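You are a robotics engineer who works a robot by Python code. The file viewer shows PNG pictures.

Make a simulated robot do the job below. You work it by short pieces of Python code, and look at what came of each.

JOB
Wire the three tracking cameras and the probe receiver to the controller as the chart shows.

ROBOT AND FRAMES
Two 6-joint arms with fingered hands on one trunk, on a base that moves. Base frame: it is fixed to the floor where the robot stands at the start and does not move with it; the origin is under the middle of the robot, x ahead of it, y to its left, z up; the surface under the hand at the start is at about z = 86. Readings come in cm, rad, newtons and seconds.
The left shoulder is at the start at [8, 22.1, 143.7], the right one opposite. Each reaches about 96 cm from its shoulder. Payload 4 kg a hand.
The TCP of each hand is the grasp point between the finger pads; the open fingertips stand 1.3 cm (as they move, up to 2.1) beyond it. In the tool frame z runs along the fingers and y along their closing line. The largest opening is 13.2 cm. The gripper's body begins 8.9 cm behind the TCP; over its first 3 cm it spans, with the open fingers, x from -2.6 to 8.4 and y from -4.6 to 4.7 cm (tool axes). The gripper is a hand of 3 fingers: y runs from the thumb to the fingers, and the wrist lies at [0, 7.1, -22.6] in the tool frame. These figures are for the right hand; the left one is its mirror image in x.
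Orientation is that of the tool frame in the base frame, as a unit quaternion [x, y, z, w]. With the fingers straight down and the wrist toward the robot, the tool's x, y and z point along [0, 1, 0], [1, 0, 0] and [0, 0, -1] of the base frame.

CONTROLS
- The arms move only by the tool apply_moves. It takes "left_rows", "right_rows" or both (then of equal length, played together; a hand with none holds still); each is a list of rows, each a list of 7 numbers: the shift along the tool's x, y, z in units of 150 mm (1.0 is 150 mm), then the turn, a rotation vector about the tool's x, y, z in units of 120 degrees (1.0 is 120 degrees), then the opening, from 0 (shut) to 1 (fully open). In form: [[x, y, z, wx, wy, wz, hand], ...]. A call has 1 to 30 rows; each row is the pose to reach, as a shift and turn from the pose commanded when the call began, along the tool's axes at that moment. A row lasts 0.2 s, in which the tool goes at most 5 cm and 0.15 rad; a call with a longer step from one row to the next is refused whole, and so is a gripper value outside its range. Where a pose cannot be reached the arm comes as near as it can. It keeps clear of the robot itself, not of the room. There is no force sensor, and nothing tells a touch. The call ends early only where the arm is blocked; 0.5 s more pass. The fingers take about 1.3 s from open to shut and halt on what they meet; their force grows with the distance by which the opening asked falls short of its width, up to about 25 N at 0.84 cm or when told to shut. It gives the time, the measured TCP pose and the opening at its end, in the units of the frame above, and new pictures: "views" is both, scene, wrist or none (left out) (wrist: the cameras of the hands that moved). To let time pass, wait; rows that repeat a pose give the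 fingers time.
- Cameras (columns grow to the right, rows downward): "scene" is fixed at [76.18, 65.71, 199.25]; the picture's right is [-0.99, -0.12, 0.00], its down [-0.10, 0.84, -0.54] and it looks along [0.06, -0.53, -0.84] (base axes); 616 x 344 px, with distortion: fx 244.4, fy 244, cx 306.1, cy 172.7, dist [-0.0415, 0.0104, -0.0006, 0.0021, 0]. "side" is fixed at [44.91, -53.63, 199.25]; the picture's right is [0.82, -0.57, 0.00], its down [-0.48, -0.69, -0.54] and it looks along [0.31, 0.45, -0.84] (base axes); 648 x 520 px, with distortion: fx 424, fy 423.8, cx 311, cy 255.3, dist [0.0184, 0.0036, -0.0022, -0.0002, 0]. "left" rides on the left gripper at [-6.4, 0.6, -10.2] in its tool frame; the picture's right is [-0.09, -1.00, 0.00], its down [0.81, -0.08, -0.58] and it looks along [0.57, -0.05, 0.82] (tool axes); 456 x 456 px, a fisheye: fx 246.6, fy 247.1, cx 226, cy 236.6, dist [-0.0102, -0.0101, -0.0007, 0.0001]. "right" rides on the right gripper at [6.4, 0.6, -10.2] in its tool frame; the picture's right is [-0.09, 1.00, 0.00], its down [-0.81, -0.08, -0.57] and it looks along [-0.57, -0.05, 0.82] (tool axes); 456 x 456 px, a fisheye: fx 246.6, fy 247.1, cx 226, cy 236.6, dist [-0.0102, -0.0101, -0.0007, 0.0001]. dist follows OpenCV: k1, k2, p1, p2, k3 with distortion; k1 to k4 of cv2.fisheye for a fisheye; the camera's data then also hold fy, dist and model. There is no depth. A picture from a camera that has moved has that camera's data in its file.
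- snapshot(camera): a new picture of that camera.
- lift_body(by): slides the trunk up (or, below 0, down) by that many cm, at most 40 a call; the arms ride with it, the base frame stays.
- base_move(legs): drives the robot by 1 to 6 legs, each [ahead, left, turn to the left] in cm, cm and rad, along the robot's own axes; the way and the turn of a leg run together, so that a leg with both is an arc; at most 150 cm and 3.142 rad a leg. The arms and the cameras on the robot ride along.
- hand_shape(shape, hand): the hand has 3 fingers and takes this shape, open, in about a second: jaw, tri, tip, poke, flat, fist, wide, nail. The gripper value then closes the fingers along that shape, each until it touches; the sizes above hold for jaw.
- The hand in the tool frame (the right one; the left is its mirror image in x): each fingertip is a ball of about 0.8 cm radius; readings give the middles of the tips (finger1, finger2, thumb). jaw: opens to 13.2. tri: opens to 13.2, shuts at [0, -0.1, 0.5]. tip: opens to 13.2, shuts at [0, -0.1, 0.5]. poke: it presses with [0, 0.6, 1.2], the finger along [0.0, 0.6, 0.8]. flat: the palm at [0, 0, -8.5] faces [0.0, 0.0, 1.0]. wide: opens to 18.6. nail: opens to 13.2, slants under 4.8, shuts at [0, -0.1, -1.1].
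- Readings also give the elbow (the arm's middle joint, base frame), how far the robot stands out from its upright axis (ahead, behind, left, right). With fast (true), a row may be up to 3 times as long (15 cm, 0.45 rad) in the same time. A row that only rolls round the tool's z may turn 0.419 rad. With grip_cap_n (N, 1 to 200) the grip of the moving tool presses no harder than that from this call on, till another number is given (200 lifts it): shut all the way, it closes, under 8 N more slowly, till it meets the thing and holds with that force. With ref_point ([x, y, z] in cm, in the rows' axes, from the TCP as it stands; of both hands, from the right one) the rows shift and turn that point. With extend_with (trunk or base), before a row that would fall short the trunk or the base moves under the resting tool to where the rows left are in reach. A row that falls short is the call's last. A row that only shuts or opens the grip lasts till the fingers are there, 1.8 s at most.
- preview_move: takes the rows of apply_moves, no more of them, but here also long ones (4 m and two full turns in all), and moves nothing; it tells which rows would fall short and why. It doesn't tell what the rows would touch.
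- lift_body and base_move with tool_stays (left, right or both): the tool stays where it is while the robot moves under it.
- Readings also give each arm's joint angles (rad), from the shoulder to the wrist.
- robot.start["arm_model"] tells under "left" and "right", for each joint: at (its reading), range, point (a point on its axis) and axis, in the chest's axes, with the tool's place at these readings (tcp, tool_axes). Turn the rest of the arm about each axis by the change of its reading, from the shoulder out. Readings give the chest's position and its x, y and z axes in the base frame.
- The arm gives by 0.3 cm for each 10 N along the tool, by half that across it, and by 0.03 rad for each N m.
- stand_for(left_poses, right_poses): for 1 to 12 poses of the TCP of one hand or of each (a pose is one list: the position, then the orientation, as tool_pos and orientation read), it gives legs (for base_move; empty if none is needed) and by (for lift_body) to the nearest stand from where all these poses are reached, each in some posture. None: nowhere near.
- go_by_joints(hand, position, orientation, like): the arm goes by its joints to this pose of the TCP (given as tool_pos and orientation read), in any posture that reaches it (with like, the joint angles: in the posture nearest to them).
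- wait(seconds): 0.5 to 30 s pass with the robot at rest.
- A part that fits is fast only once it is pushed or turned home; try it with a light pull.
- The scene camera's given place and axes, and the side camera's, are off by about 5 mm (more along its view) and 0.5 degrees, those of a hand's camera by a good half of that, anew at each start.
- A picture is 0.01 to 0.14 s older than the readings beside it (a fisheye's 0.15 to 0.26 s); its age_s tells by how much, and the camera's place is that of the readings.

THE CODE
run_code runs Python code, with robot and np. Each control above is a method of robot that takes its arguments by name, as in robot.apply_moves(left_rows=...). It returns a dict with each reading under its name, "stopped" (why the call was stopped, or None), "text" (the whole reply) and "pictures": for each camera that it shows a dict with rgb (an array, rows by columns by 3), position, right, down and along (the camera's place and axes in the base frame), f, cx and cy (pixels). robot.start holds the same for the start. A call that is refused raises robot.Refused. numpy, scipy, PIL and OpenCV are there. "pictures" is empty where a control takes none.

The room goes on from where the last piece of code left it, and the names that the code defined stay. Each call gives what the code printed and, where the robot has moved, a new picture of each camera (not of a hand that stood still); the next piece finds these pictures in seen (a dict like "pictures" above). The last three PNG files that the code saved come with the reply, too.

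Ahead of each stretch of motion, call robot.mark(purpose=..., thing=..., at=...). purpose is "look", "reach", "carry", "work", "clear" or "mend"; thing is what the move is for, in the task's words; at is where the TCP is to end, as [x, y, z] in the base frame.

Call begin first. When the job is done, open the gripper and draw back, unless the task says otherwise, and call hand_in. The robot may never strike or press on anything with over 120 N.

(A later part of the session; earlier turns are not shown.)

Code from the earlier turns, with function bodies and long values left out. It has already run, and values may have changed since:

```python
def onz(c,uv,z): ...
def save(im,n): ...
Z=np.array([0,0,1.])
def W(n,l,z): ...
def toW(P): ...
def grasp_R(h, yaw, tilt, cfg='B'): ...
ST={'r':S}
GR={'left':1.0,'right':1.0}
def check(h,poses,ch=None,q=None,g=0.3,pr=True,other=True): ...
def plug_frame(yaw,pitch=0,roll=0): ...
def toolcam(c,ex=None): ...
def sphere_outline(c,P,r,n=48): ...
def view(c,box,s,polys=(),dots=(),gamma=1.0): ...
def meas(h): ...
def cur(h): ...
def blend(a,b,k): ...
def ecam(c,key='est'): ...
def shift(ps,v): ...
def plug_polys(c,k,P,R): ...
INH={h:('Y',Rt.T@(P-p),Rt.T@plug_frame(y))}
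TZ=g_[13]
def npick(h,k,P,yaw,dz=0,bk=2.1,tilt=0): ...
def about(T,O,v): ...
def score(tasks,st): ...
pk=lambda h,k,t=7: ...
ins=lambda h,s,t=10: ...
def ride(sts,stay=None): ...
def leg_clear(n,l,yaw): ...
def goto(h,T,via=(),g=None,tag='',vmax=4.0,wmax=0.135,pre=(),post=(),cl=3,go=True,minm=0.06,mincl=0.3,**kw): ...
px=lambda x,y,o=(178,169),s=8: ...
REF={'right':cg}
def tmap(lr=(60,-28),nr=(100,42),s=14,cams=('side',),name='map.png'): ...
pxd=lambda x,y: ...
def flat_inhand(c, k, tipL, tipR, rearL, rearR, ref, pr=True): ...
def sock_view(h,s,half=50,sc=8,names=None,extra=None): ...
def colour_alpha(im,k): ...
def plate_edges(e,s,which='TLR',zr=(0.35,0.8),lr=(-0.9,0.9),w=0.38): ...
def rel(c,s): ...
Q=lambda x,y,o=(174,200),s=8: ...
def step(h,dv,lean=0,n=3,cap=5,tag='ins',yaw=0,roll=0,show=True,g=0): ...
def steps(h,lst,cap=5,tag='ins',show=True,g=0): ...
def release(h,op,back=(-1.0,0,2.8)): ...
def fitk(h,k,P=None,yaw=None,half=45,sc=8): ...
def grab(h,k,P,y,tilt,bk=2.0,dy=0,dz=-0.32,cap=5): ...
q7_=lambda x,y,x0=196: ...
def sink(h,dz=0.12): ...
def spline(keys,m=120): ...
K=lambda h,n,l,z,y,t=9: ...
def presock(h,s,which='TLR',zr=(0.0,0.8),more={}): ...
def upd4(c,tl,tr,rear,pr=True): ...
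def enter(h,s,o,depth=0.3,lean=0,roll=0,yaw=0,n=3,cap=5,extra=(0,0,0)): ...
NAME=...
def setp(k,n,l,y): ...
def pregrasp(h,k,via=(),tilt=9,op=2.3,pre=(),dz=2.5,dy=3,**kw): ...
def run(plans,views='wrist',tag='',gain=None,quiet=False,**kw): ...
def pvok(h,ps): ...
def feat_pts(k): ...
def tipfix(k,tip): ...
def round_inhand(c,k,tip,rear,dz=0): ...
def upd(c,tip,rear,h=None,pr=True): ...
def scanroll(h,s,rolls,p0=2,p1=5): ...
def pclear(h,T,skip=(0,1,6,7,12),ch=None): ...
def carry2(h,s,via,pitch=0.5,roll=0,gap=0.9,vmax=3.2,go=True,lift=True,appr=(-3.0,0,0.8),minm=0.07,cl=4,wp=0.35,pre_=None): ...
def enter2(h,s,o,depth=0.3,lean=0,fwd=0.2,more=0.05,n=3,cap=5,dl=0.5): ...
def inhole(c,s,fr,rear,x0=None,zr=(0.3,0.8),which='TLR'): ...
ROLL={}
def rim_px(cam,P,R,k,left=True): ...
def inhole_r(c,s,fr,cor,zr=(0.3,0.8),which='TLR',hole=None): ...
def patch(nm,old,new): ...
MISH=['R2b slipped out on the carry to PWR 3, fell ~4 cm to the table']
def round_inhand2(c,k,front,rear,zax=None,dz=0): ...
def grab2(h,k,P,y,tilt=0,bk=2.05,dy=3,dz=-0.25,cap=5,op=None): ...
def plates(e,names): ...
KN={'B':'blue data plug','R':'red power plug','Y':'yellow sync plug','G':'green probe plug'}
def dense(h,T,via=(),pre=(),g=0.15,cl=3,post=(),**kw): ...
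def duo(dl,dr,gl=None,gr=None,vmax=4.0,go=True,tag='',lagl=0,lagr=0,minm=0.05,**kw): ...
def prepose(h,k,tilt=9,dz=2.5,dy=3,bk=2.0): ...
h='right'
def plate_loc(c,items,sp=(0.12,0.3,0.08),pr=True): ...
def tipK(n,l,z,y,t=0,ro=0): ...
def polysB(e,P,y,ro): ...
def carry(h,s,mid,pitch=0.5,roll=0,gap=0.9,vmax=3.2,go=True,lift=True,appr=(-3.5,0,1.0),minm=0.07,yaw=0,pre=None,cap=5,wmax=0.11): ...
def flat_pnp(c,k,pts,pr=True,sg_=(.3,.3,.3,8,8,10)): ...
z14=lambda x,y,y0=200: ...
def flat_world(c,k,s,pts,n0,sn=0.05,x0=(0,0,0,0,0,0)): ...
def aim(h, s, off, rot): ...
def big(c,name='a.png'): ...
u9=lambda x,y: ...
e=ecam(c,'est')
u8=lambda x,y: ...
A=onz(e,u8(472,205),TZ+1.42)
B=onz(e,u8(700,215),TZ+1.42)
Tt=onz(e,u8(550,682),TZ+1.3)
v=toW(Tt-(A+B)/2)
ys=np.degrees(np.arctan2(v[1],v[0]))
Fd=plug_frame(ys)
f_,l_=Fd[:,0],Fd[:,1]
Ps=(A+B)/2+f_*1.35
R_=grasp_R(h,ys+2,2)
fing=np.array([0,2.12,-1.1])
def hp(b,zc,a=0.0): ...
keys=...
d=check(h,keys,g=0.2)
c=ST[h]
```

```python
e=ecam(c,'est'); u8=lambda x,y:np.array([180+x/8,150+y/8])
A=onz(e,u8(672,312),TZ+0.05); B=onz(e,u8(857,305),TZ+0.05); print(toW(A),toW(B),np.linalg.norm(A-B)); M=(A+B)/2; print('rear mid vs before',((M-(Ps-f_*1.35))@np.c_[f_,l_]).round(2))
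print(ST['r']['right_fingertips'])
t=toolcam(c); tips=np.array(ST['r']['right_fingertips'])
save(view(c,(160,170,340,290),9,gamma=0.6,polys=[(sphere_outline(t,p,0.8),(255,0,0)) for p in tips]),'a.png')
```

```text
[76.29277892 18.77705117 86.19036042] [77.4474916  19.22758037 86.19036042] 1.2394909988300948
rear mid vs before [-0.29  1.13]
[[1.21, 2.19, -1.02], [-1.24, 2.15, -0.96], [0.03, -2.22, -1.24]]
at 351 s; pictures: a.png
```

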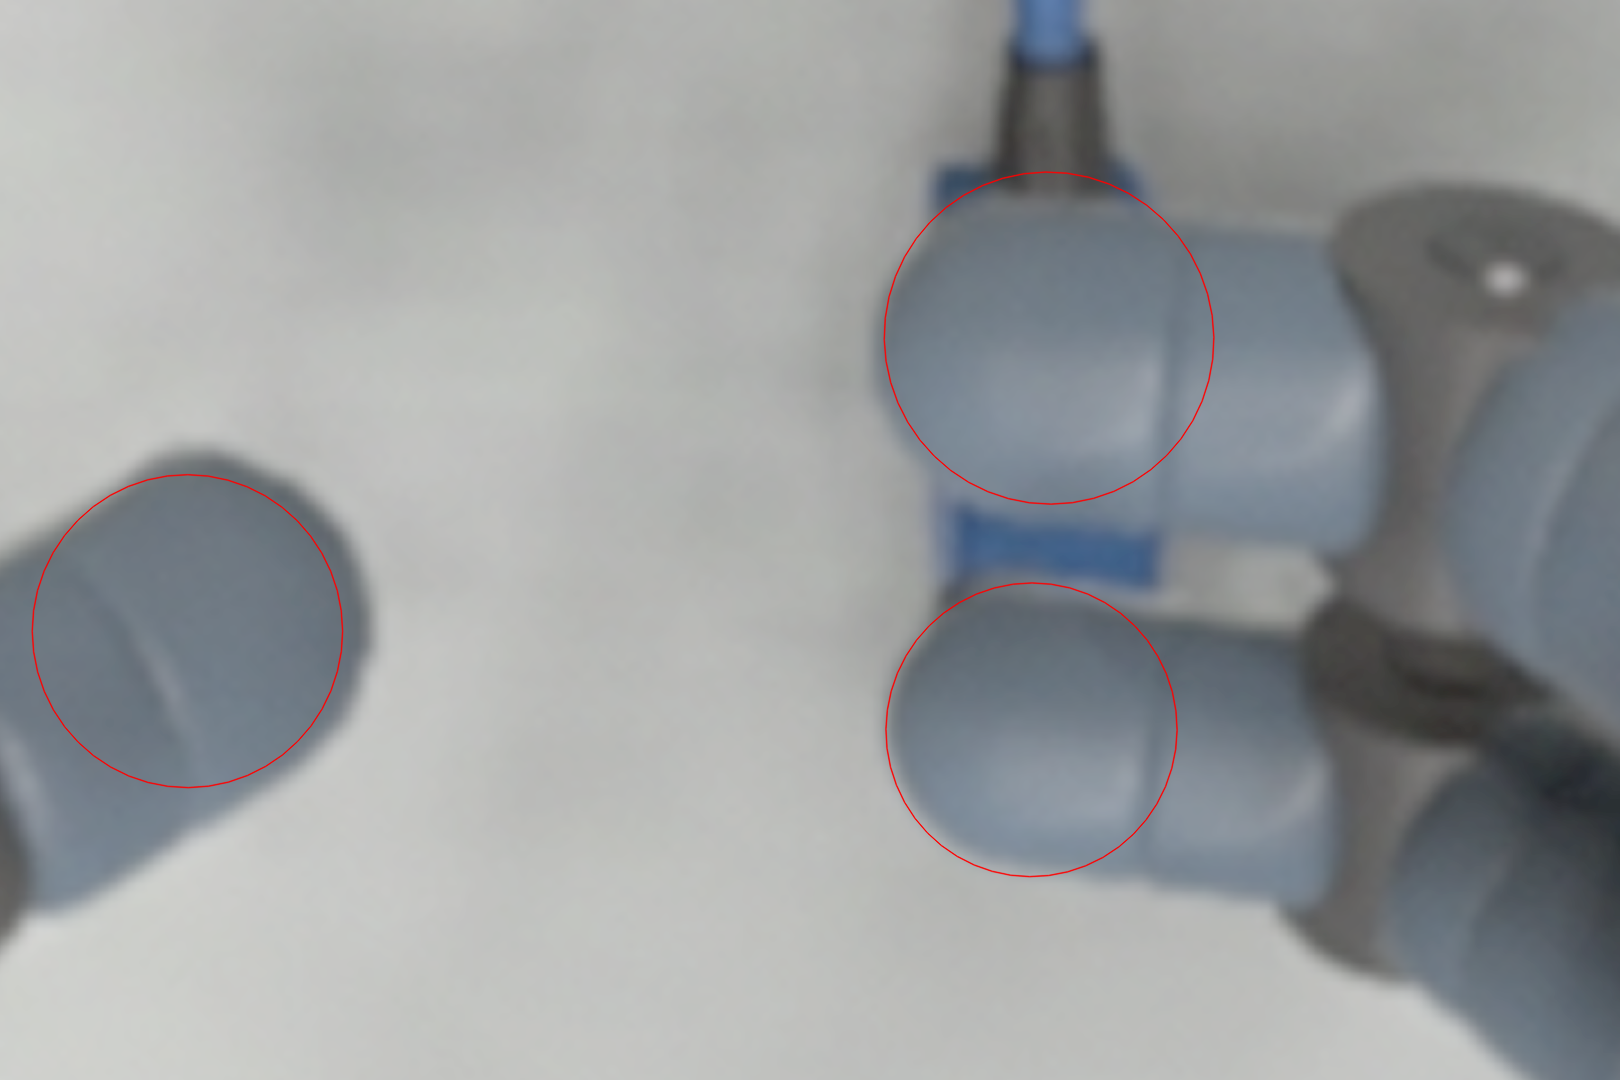

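```python
u9=lambda x,y:np.array([160+x/9,170+y/9])
Fr=onz(e,u9(1052,560),TZ+1.42); v=toW(Fr-M); print(np.degrees(np.arctan2(v[1],v[0])),np.linalg.norm(v[:2]))
cordp=onz(e,np.array([258.5,20]),TZ+0.4); v=toW(M-cordp); print('cord dir',np.degrees(np.arctan2(v[1],v[0])))
ys=-68; Fd=plug_frame(ys); f_,l_=Fd[:,0],Fd[:,1]; Ps=M+f_*1.35; R_=grasp_R(h,ys+4,5); fing=np.array([0,2.15,-1.05])
def hp(b,zc,a=0.0):
    q=Ps+f_*a-l_*(0.6+b); p=q-R_@fing; return (np.array([p[0],p[1],TZ+zc-0.97]),R_)
keys=[blend(cur(h),hp(-1.2,2.65),0.6),hp(-1.7,2.6),hp(-2.3,2.4),hp(-2.35,1.6),hp(-2.3,1.05)]
d=check(h,keys,g=0.2); print([pclear(h,k_) for k_ in keys])
```

```text
-71.70768834892844 1.8297799413764464
cord dir -64.40801909030547
right {'n': 5, 'marg': np.float64(0.14), 'at': 0, 'jstep': np.float64(0.04), 'clear': (0.2, 8, 0), 'cat': 4, 'other': np.float64(34.0), 'qend': [0.24, 0.21, 1.1, -0.5, -1.81, -0.66]}
[(2.1, 4, 36, 0.14), (1.5, 4, 28, 0.15), (1.0, 4, 28, 0.16), (0.9, 4, 28, 0.18), (1.0, 4, 28, 0.2)]
at 351 s; pictures: none, as the robot has not moved
```

```python
robot.mark(purpose='mend',thing='roll the blue data plug flat',at=keys[-1][0].tolist())
r=run({h:(keys,None)},tag='topple'); c=ST[h]; t=toolcam(c); tips=np.array(ST['r']['right_fingertips']); e=ecam(c,'est')
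save(view(c,(180,170,320,290),9,gamma=0.6,polys=plug_polys(e,'S',np.r_[Ps[:2],TZ+0.725],Fd)),'a.png')
```

```text
right W [77.02 17.39 86.27] err [-0.04  0.03  0.05] [ 0.1  0.  -0.1] open 2.6  t 352.2
at 352 s; pictures: scene, right, side, a.png
```

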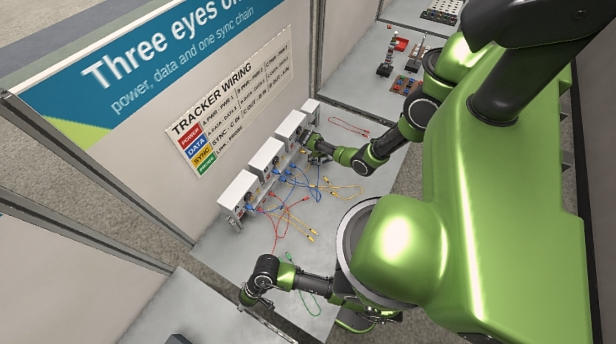

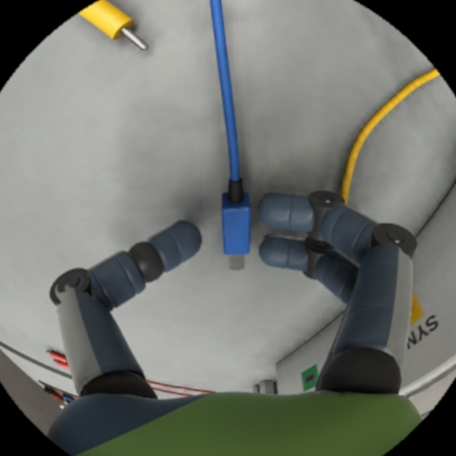

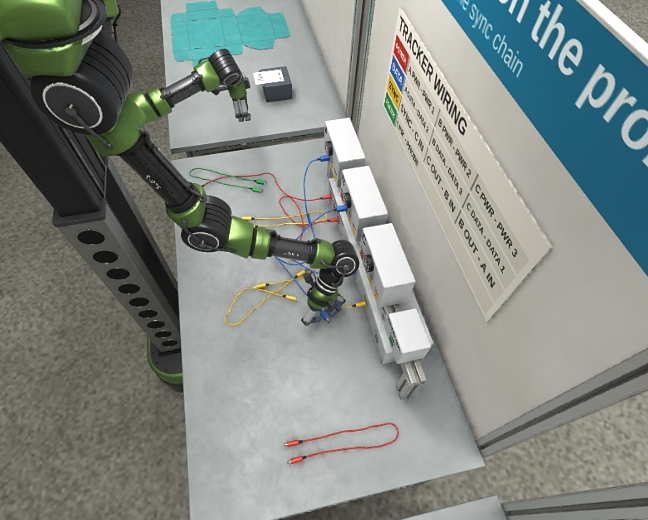

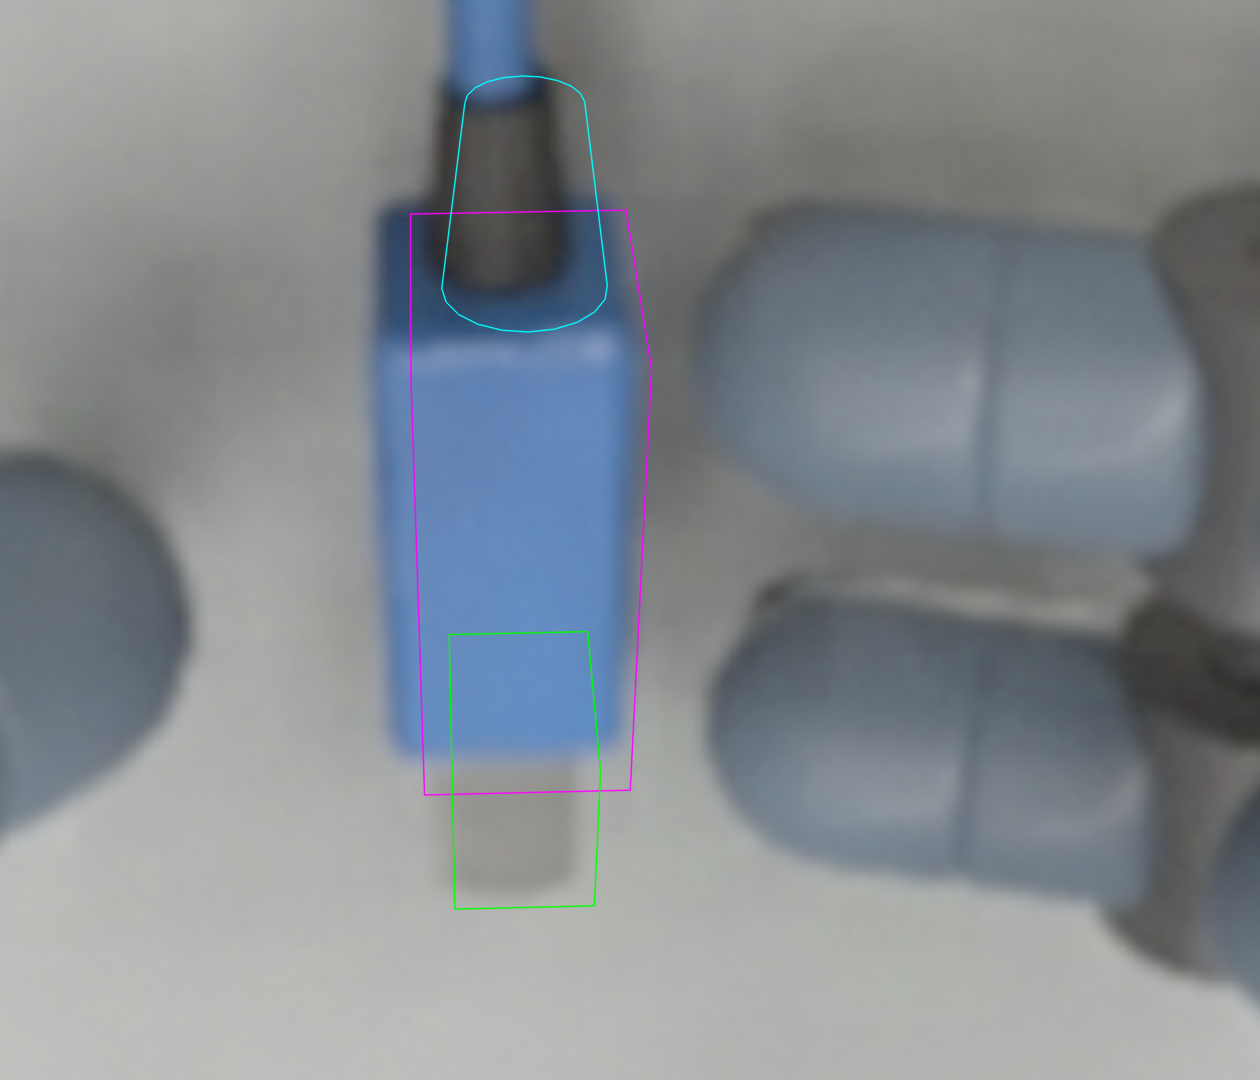

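```python
T0=cur(h); pad=T0[0]+T0[1]@fing; Tr=about(T0,pad,-3.5*Z)
keys=[shift(Tr,-l_*u+Z*v) for u,v in ((0.25,-0.05),(0.47,-0.05),(0.55,0.0),(0.67,0.18),(0.8,0.37),(0.95,0.53),(1.12,0.68),(1.32,0.81),(1.52,0.91),(1.75,0.99),(1.98,1.04))]
r=run({h:(keys,None)},tag='topple'); c=ST[h]
save(view(c,(170,160,320,290),8,gamma=0.6),'a.png')
```

```text
right W [75.17 16.76 87.4 ] err [0.01 0.02 0.14] [ 0.2  0.  -0. ] open 2.55  t 354.8
at 355 s; pictures: scene, right, side, a.png
```

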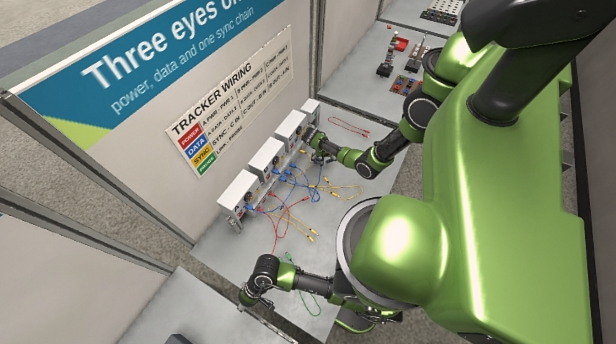

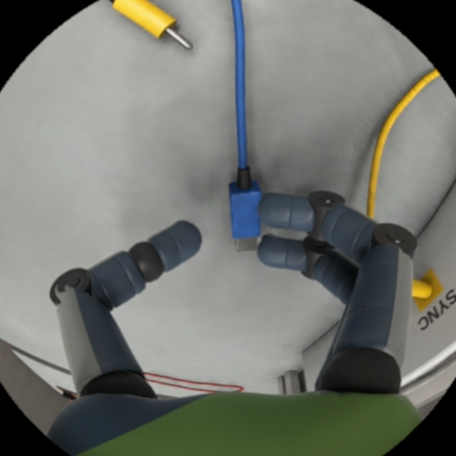

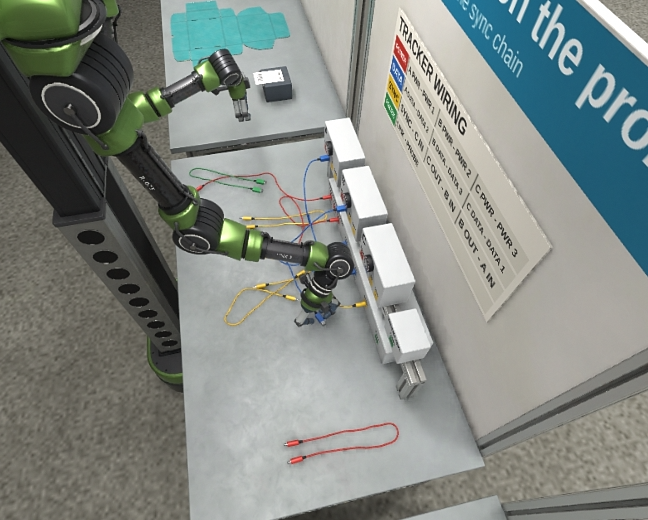

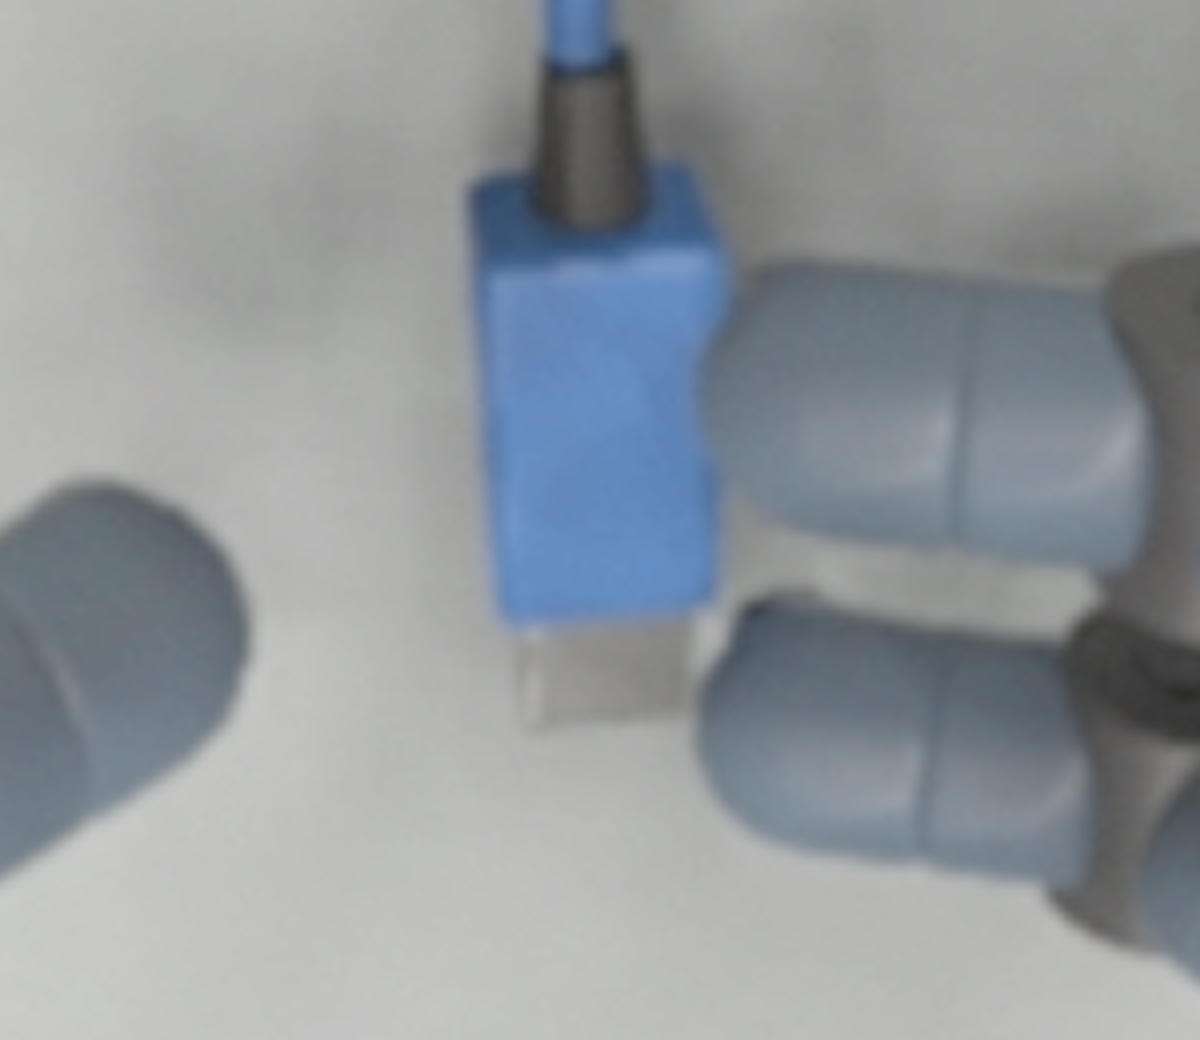

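```python
MISH.append('B2a stood on its side; took five tries to roll it flat')
P,y=fitk(h,'B2a',P=np.r_[(Ps-l_*1.45)[:2],TZ+0.55],yaw=-66)
T=npick(h,'B',P,y,-0.3+1.2*np.sin(np.radians(10)),2.15,10); T=about(T,T[0],Z*2); print(toW(P),pclear(h,T),toW(T[0]-cur(h)[0]))
```

```text
plug moved by [-0.19  0.09] yaw -69.0 rms 0.222 1146
crop origin 200 165 scale 8
[75.84564941 17.29290022 86.69036042] (2.9, 4, 35, 0.2) [ 0.46294181  1.12320262 -1.39491072]
at 355 s; pictures: d1.png
```

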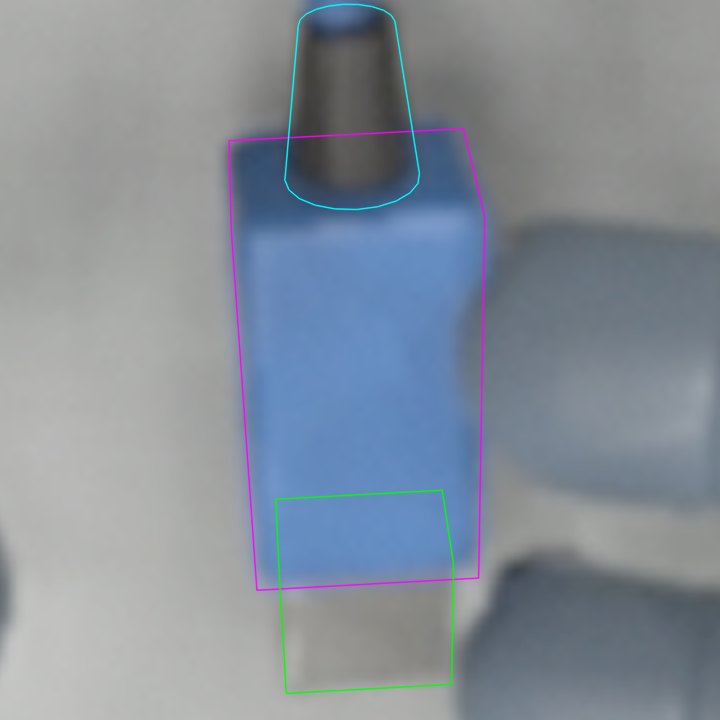

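```python
T0=cur(h); Tm_=blend(T0,T,0.55); Tm_=(Tm_[0]+l_*0.35+Z*0.6,Tm_[1]); Tn=shift(blend(T0,T,0.95),Z*0.6)
robot.mark(purpose='reach',thing='blue data plug',at=T[0].tolist())
r=run({h:([Tm_,Tn,T,T,T,T,T],[GR[h]]*4+[0]*3)},tag='shut',grip_cap_n=6); cg=ST[h]; REF[h]=cg
save(view(cg,(196,200,266,305),7,gamma=0.6),'d1.png')
```

```text
right W [75.79 17.99 85.89] err [0.16 0.13 0.03] [-0.2  0.1 -0.1] open 1.0 [[1.23, 1.26, -1.07], [-1.22, 1.28, -1.06], [0.04, -1.48, -1.16]] t 357.9
at 358 s; pictures: scene, right, side, d1.png
```

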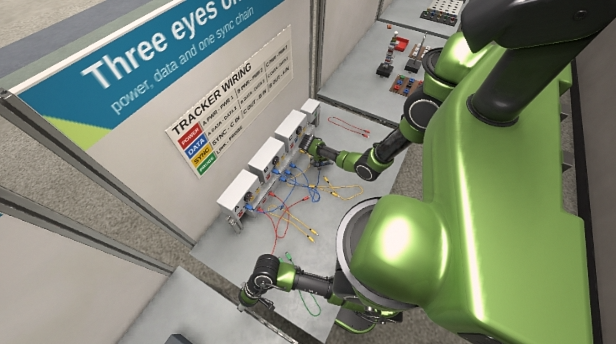

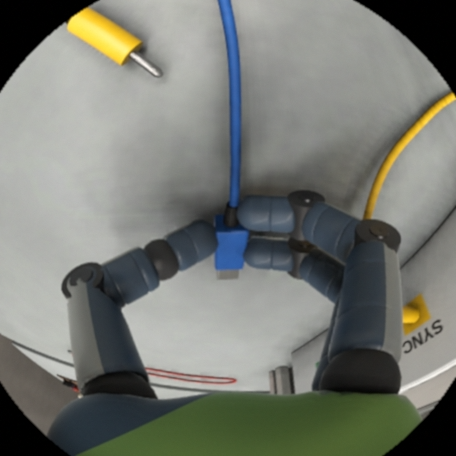

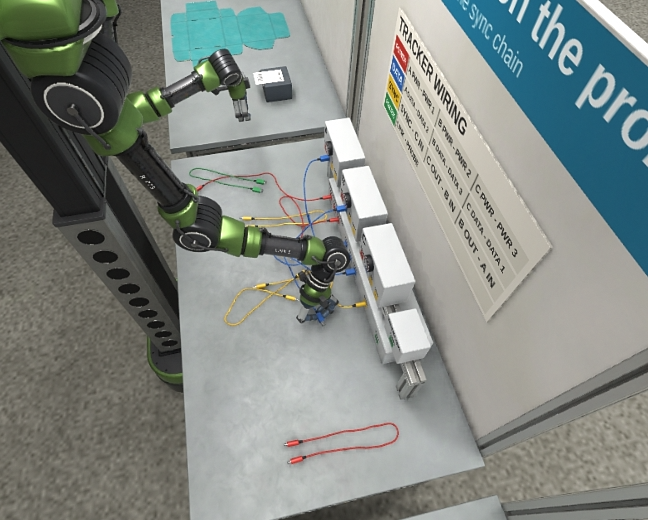

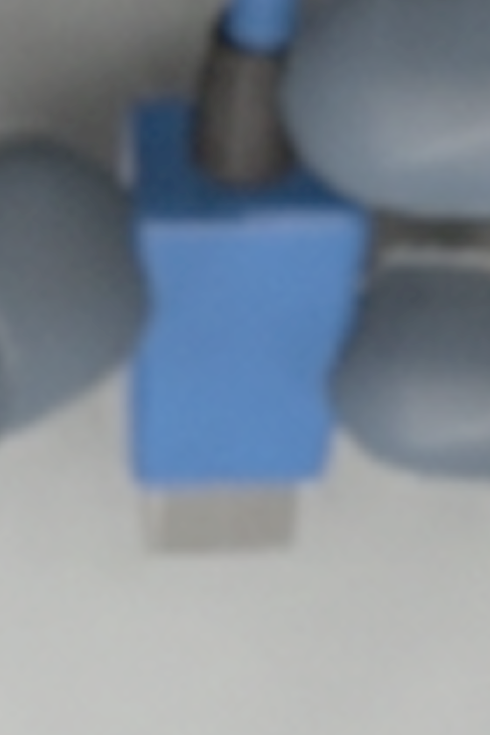

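```python
INH[h]=flat_inhand(cg,'B',q7_(143,556),q7_(291,551),q7_(134,227),q7_(366,218),cg); print(INH[h][1].round(2))
mid=[K(h,75,18,93,-48,13),K(h,78,20,100,-15,16)]
ok=carry(h,'CDATA',mid,pitch=1.0,roll=0,gap=0.9,appr=(-2.5,-0.2,0.1),vmax=2.6,cap=9)
if ok: c=presock(h,'CDATA'); big(c)
```

```text
len 3.74 tipw 1.17 w 1.45 skew -5.6 -5.6 tip in tool [-3.17 -0.38 -0.25] dir [-0.974 -0.147  0.174]
[-0.8  -0.03 -0.67]
right {'n': 16, 'marg': np.float64(0.16), 'at': 0, 'jstep': np.float64(0.12), 'clear': (1.5, 4, 14), 'cat': 15, 'other': np.float64(28.2), 'qend': [0.12, 0.05, 1.75, -0.63, -1.44, -1.8]}
at face (0.7, 4, 14, 0.57) lean 11.0
preview: every row is in reach
right W [ 85.23  21.47 101.84] err [-0.07  0.03 -0.26] [0.  0.  0.1] open 0.9 [[1.23, 1.26, -1.07], [-1.21, 1.35, -0.99], [-0.05, -1.29, -1.3]] t 362.2
loc-cmd [ 0.06  0.11 -0.07] loc-meas [0.09 0.1  0.06] res {'T': -0.01, 'L': -0.01, 'R': -0.01}
tip-socket [-0.83  0.18 -0.12] yaw 0.1 pitch 1.0 roll 0.0 lean 11.0
at 362 s; pictures: scene, right, side, d1.png, a.png
```

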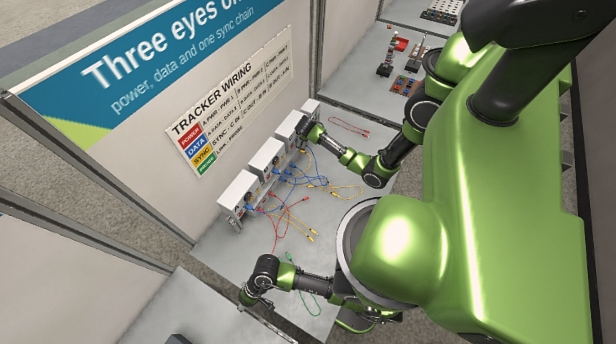

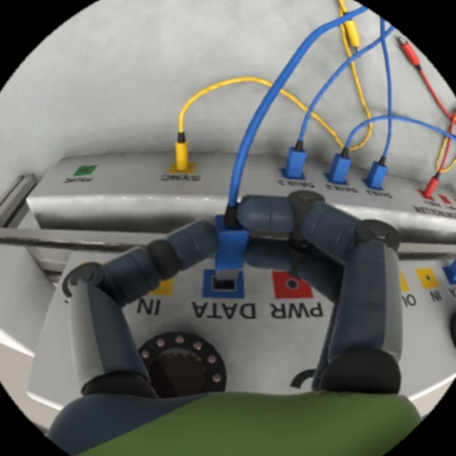

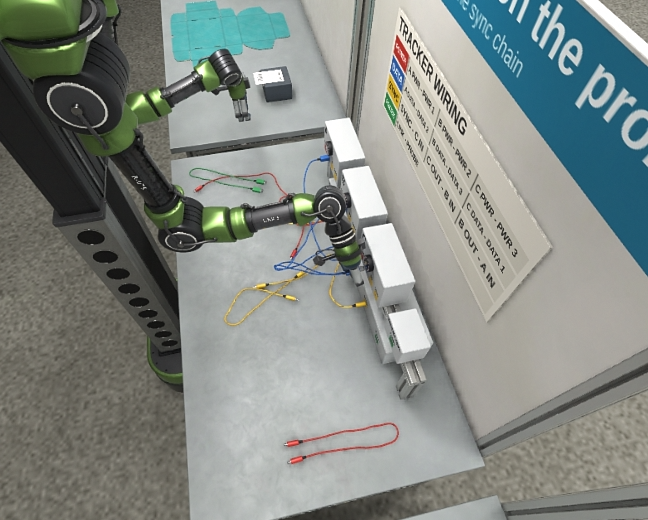

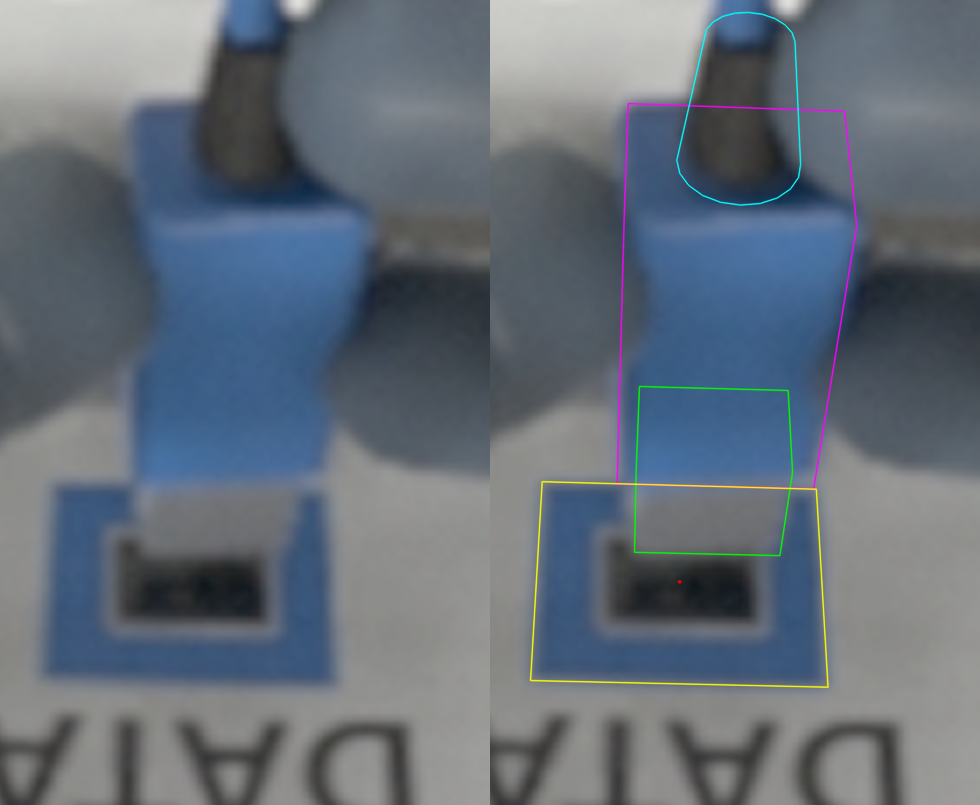

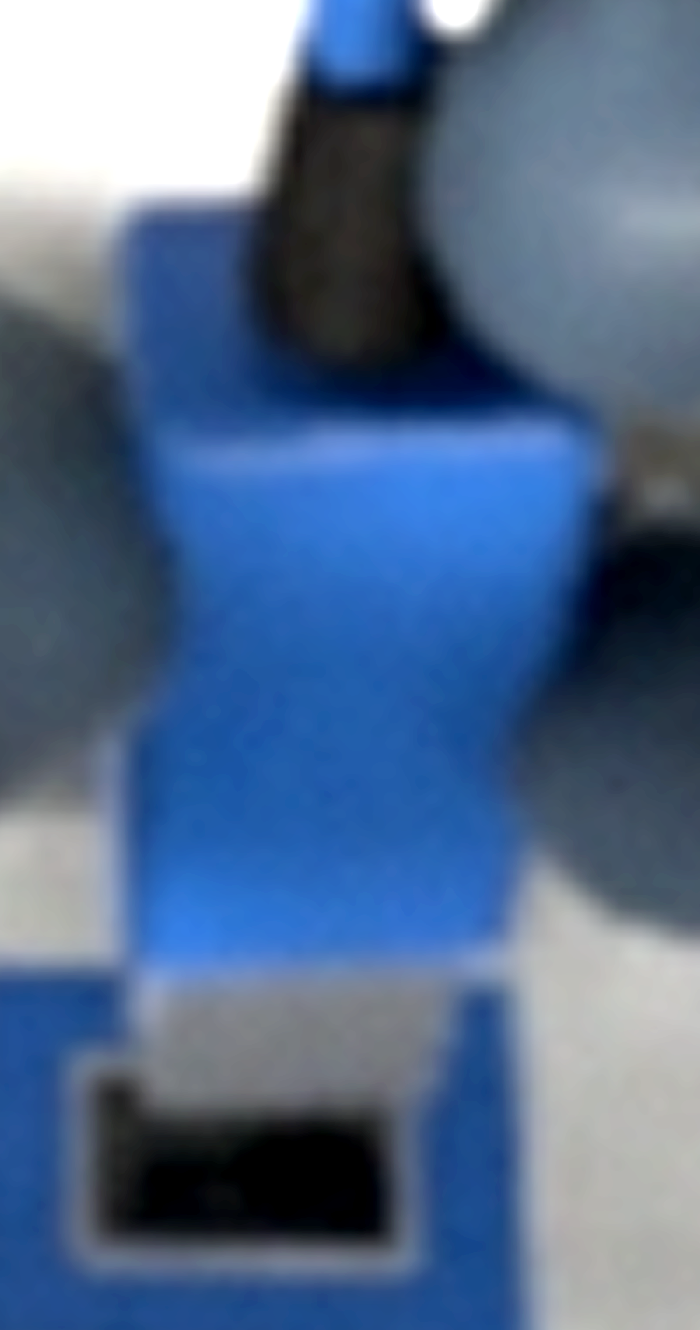

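```python
pts=[z14(*p) if p else None for p in [(140,1116),(435,1098),(130,978),(512,950),(142,460),(605,425),(122,208)]]
Is=[flat_world(c,'B','CDATA',pts,n0,sn=0.03) for n0 in (-0.95,-0.8,-0.65)]
save(np.hstack([view(c,(196,200,266,305),7,gamma=0.6,polys=plug_polys(toolcam(c),*I)) for I in Is]),'d1.png')
```

```text
tip [-0.98  0.12 -0.03] ypr [-0.5  0.  -6.5] rms 0.5 mid in tool [-0.67 -0.04 -0.83]
tip [-0.86  0.13 -0.11] ypr [-0.5  0.7 -6.5] rms 0.58 mid in tool [-0.77 -0.05 -0.7 ]
tip [-0.74  0.14 -0.19] ypr [-0.5  1.3 -6.5] rms 0.68 mid in tool [-0.87 -0.06 -0.58]
at 362 s; pictures: d1.png
```

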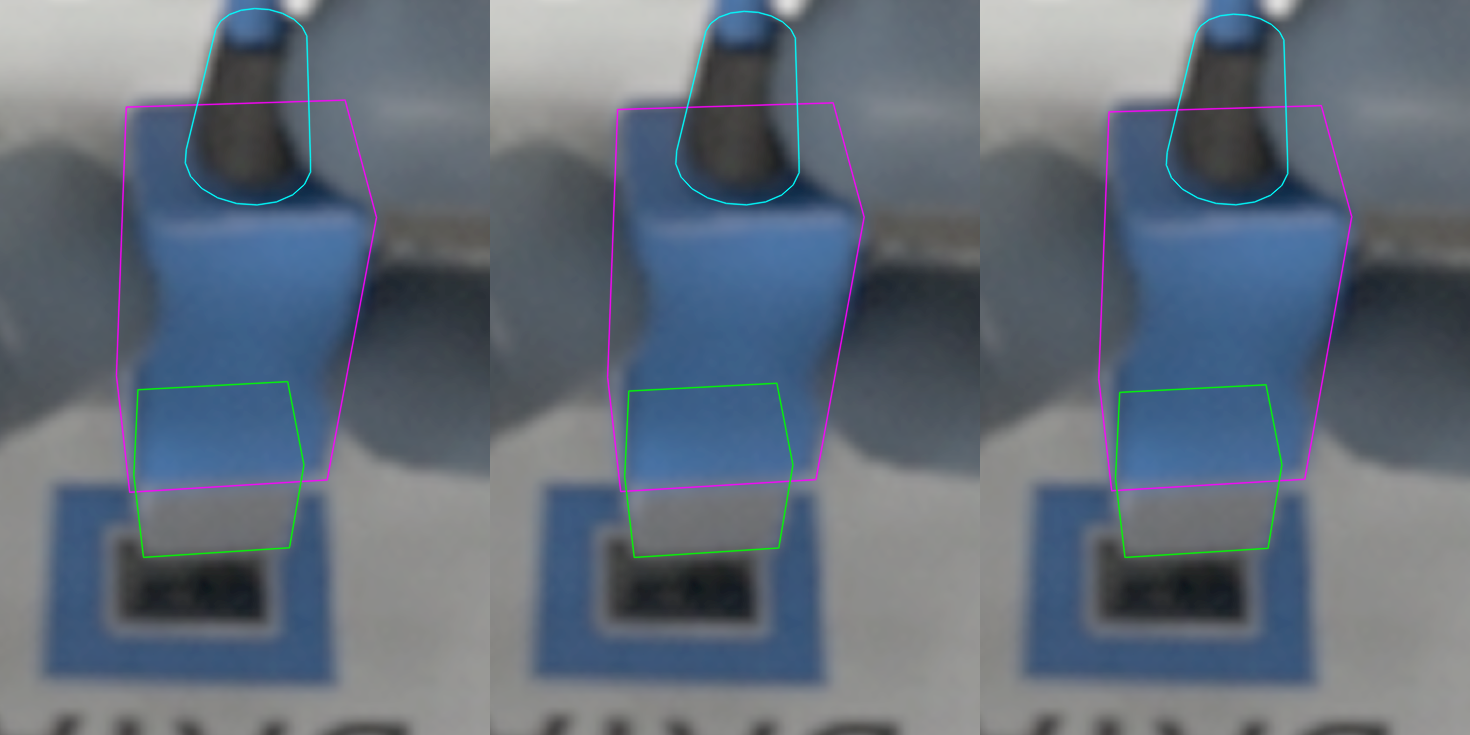

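```python
INH[h]=Is[1]
c=enter(h,'CDATA',np.array([-0.83,0.13,-0.14]),depth=0.45,lean=1.0,roll=6.0,yaw=0.3,n=5,cap=9)
```

```text
clear (0.6, 4, 18, 0.58)
right W [ 86.39  21.43 102.09] err [-0.16  0.03  0.03] [-0.1 -0.   0.3] open 0.91 [[1.23, 1.26, -1.07], [-1.21, 1.35, -0.99], [-0.05, -1.29, -1.3]] t 363.7
at 364 s; pictures: scene, right, side, d1.png
```

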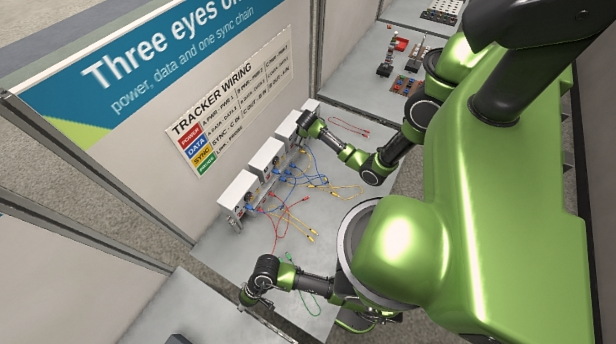

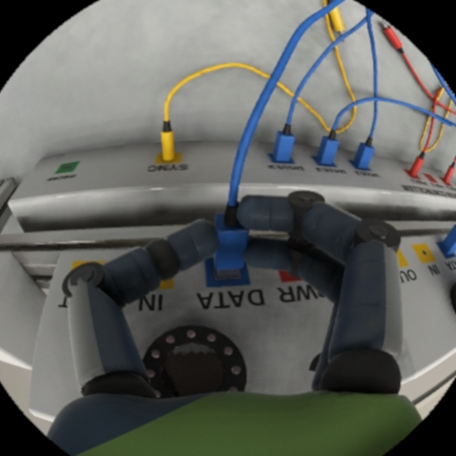

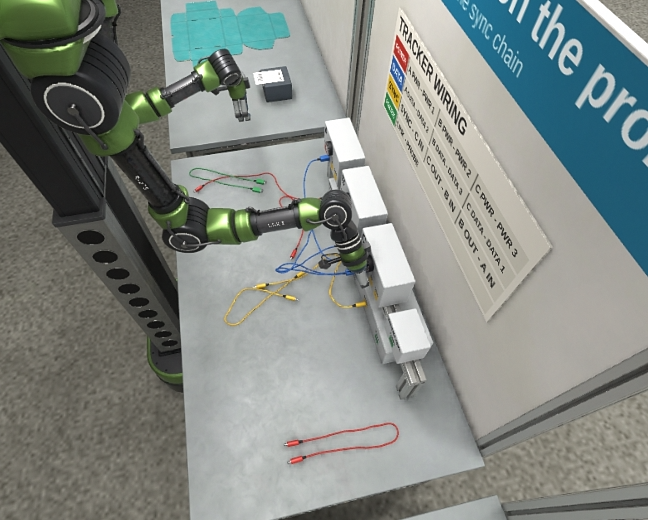

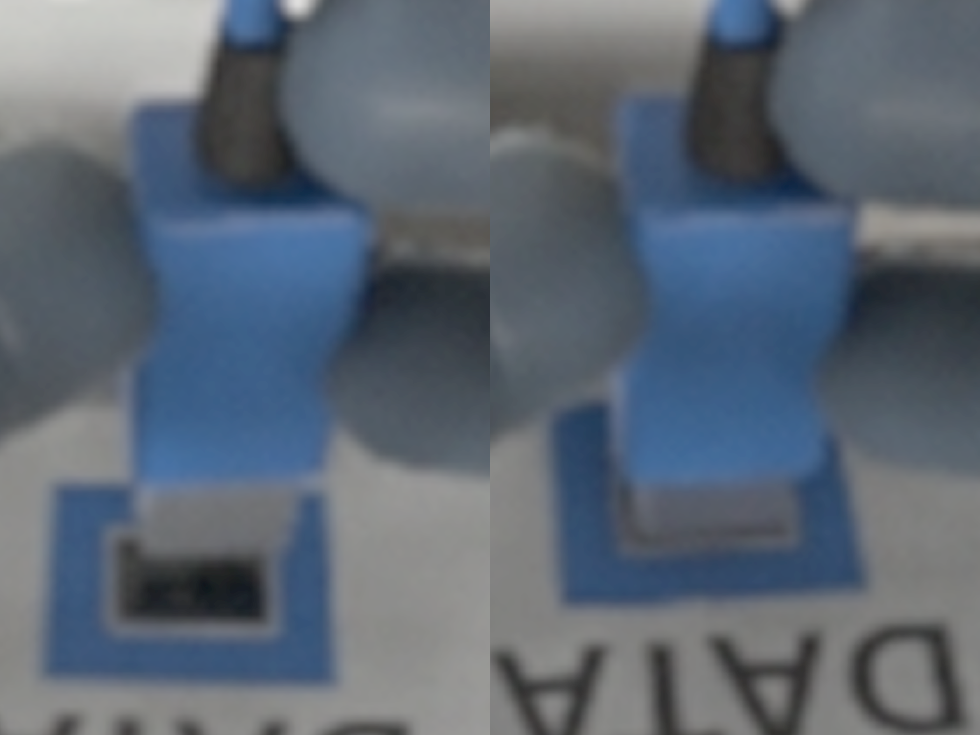

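```python
ROLL['CDATA']=0
x=inhole(c,'CDATA',(721,479),(742,219))
def home(h,s,x,cap=9,lean=2.0,over=0.75,hy=0.08):
    dl=np.clip(np.sin(np.radians(x[1]))*(2.1+x[0]),-.25,.25); dz=np.clip(np.sin(np.radians(x[2]))*(2.1+x[0])+(hy if x[2]>1 else 0),-.2,.55); print('dl %.2f dz %.2f'%(dl,dz))
    pre=-toW(meas(h)[0]-cur(h)[0])[0]; dn=x[0]+over-pre
    robot.mark(purpose='work',thing='press '+KN[INH[h][0]]+' home in '+NAME[s],at=(cur(h)[0]+W(dn,dl,dz)).tolist())
    return steps(h,[((0.05,dl,dz),lean*0.3,2),((dn-0.05,-0.03 if h=='right' else -0.03,0.0),lean*0.7,4)],cap=cap)
c=home(h,'CDATA',x,lean=2.5,over=0.85)
```

```text
loc-cmd [-0.23  0.09 -0.03] loc-meas [-0.07  0.06 -0.06] res {'T': -0.0, 'L': -0.01, 'R': -0.01}
gap 0.91 yaw 0.5 pitch 1.0 res [-0.6 -0.1  0.1  0. ] mid in tool [-0.79 -0.07 -0.65] was [-0.77 -0.05 -0.7 ] grip off axis [-0.02 -0.05]
dl 0.02 dz 0.13
clear (-0.4, 4, 17, 0.62)
right W [ 87.17  21.45 102.14] err [-1.02  0.05 -0.06] [0.2 0.7 0. ] open 0.9 [[1.2, 1.13, -1.17], [-1.21, 1.35, -0.99], [-0.05, -1.29, -1.3]] t 365.5
at 365 s; pictures: scene, right, side, d1.png
```

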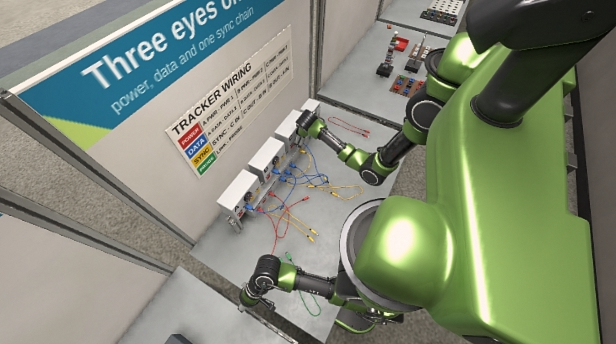

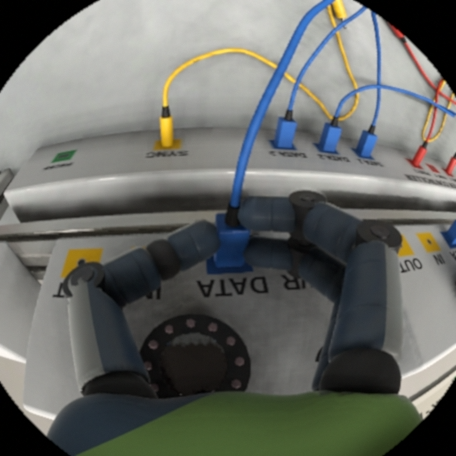

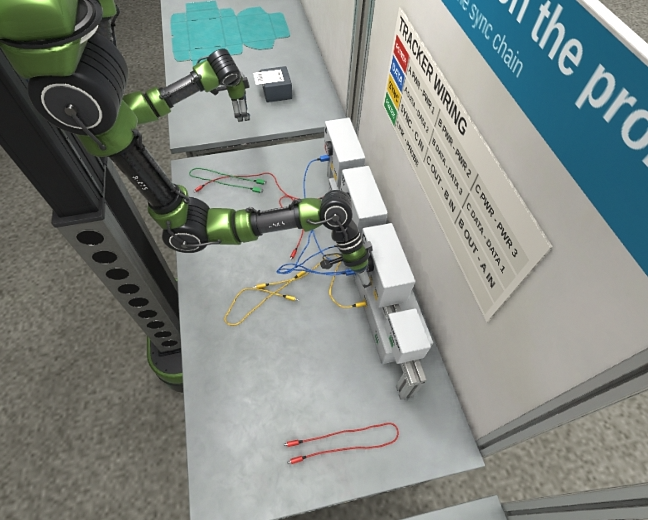

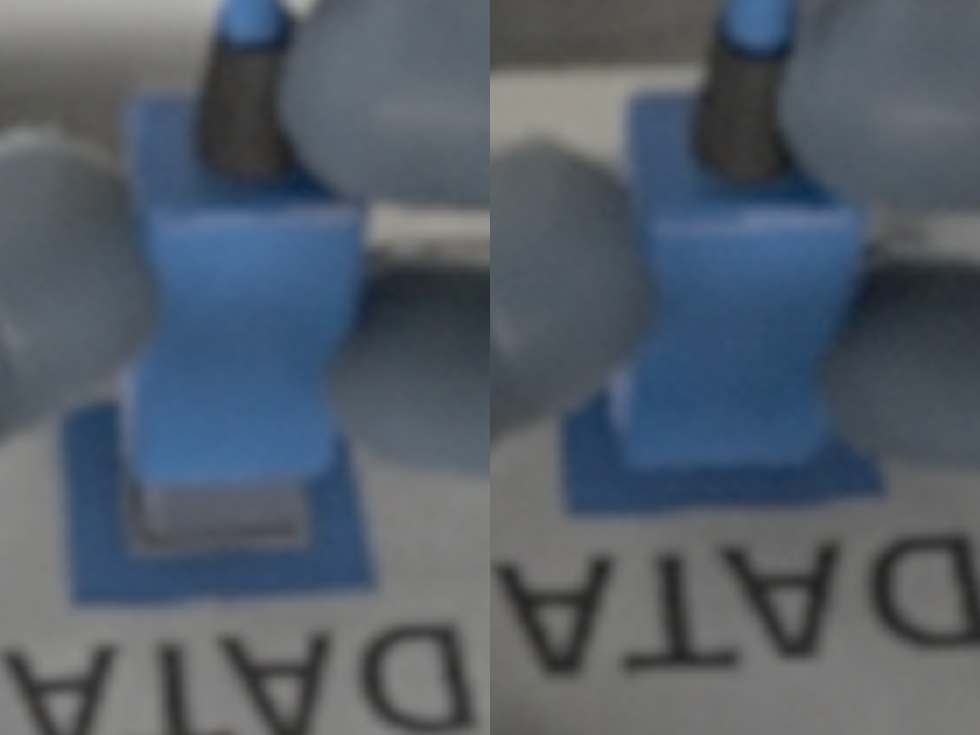

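```python
def pull(h,s,cap=9,t=0.3):
    pre=-toW(meas(h)[0]-cur(h)[0])[0]; robot.mark(purpose='work',thing='check '+KN[INH[h][0]]+' in '+NAME[s]+' with a light pull',at=(cur(h)[0]+W(-pre-t-0.1,0,0)).tolist())
    return steps(h,[((-pre-t-0.1,0.02,-0.02),0,4)],cap=cap)
c=pull(h,'CDATA')
tmap(lr=(70,10),nr=(92,44),s=16,cams=('side','scene'))
save(view(c,(0,0,456,230),4,gamma=0.8),'a.png')
```

```text
clear (0.8, 4, 14, 0.62)
right W [ 87.09  21.49 102.2 ] err [0.31 0.07 0.02] [ 0.1  0.1 -0. ] open 0.93 [[1.2, 1.13, -1.17], [-1.21, 1.35, -0.99], [0.06, -1.35, -1.19]] t 366.8
at 367 s; pictures: scene, left, side, d1.png, map.png, a.png
```

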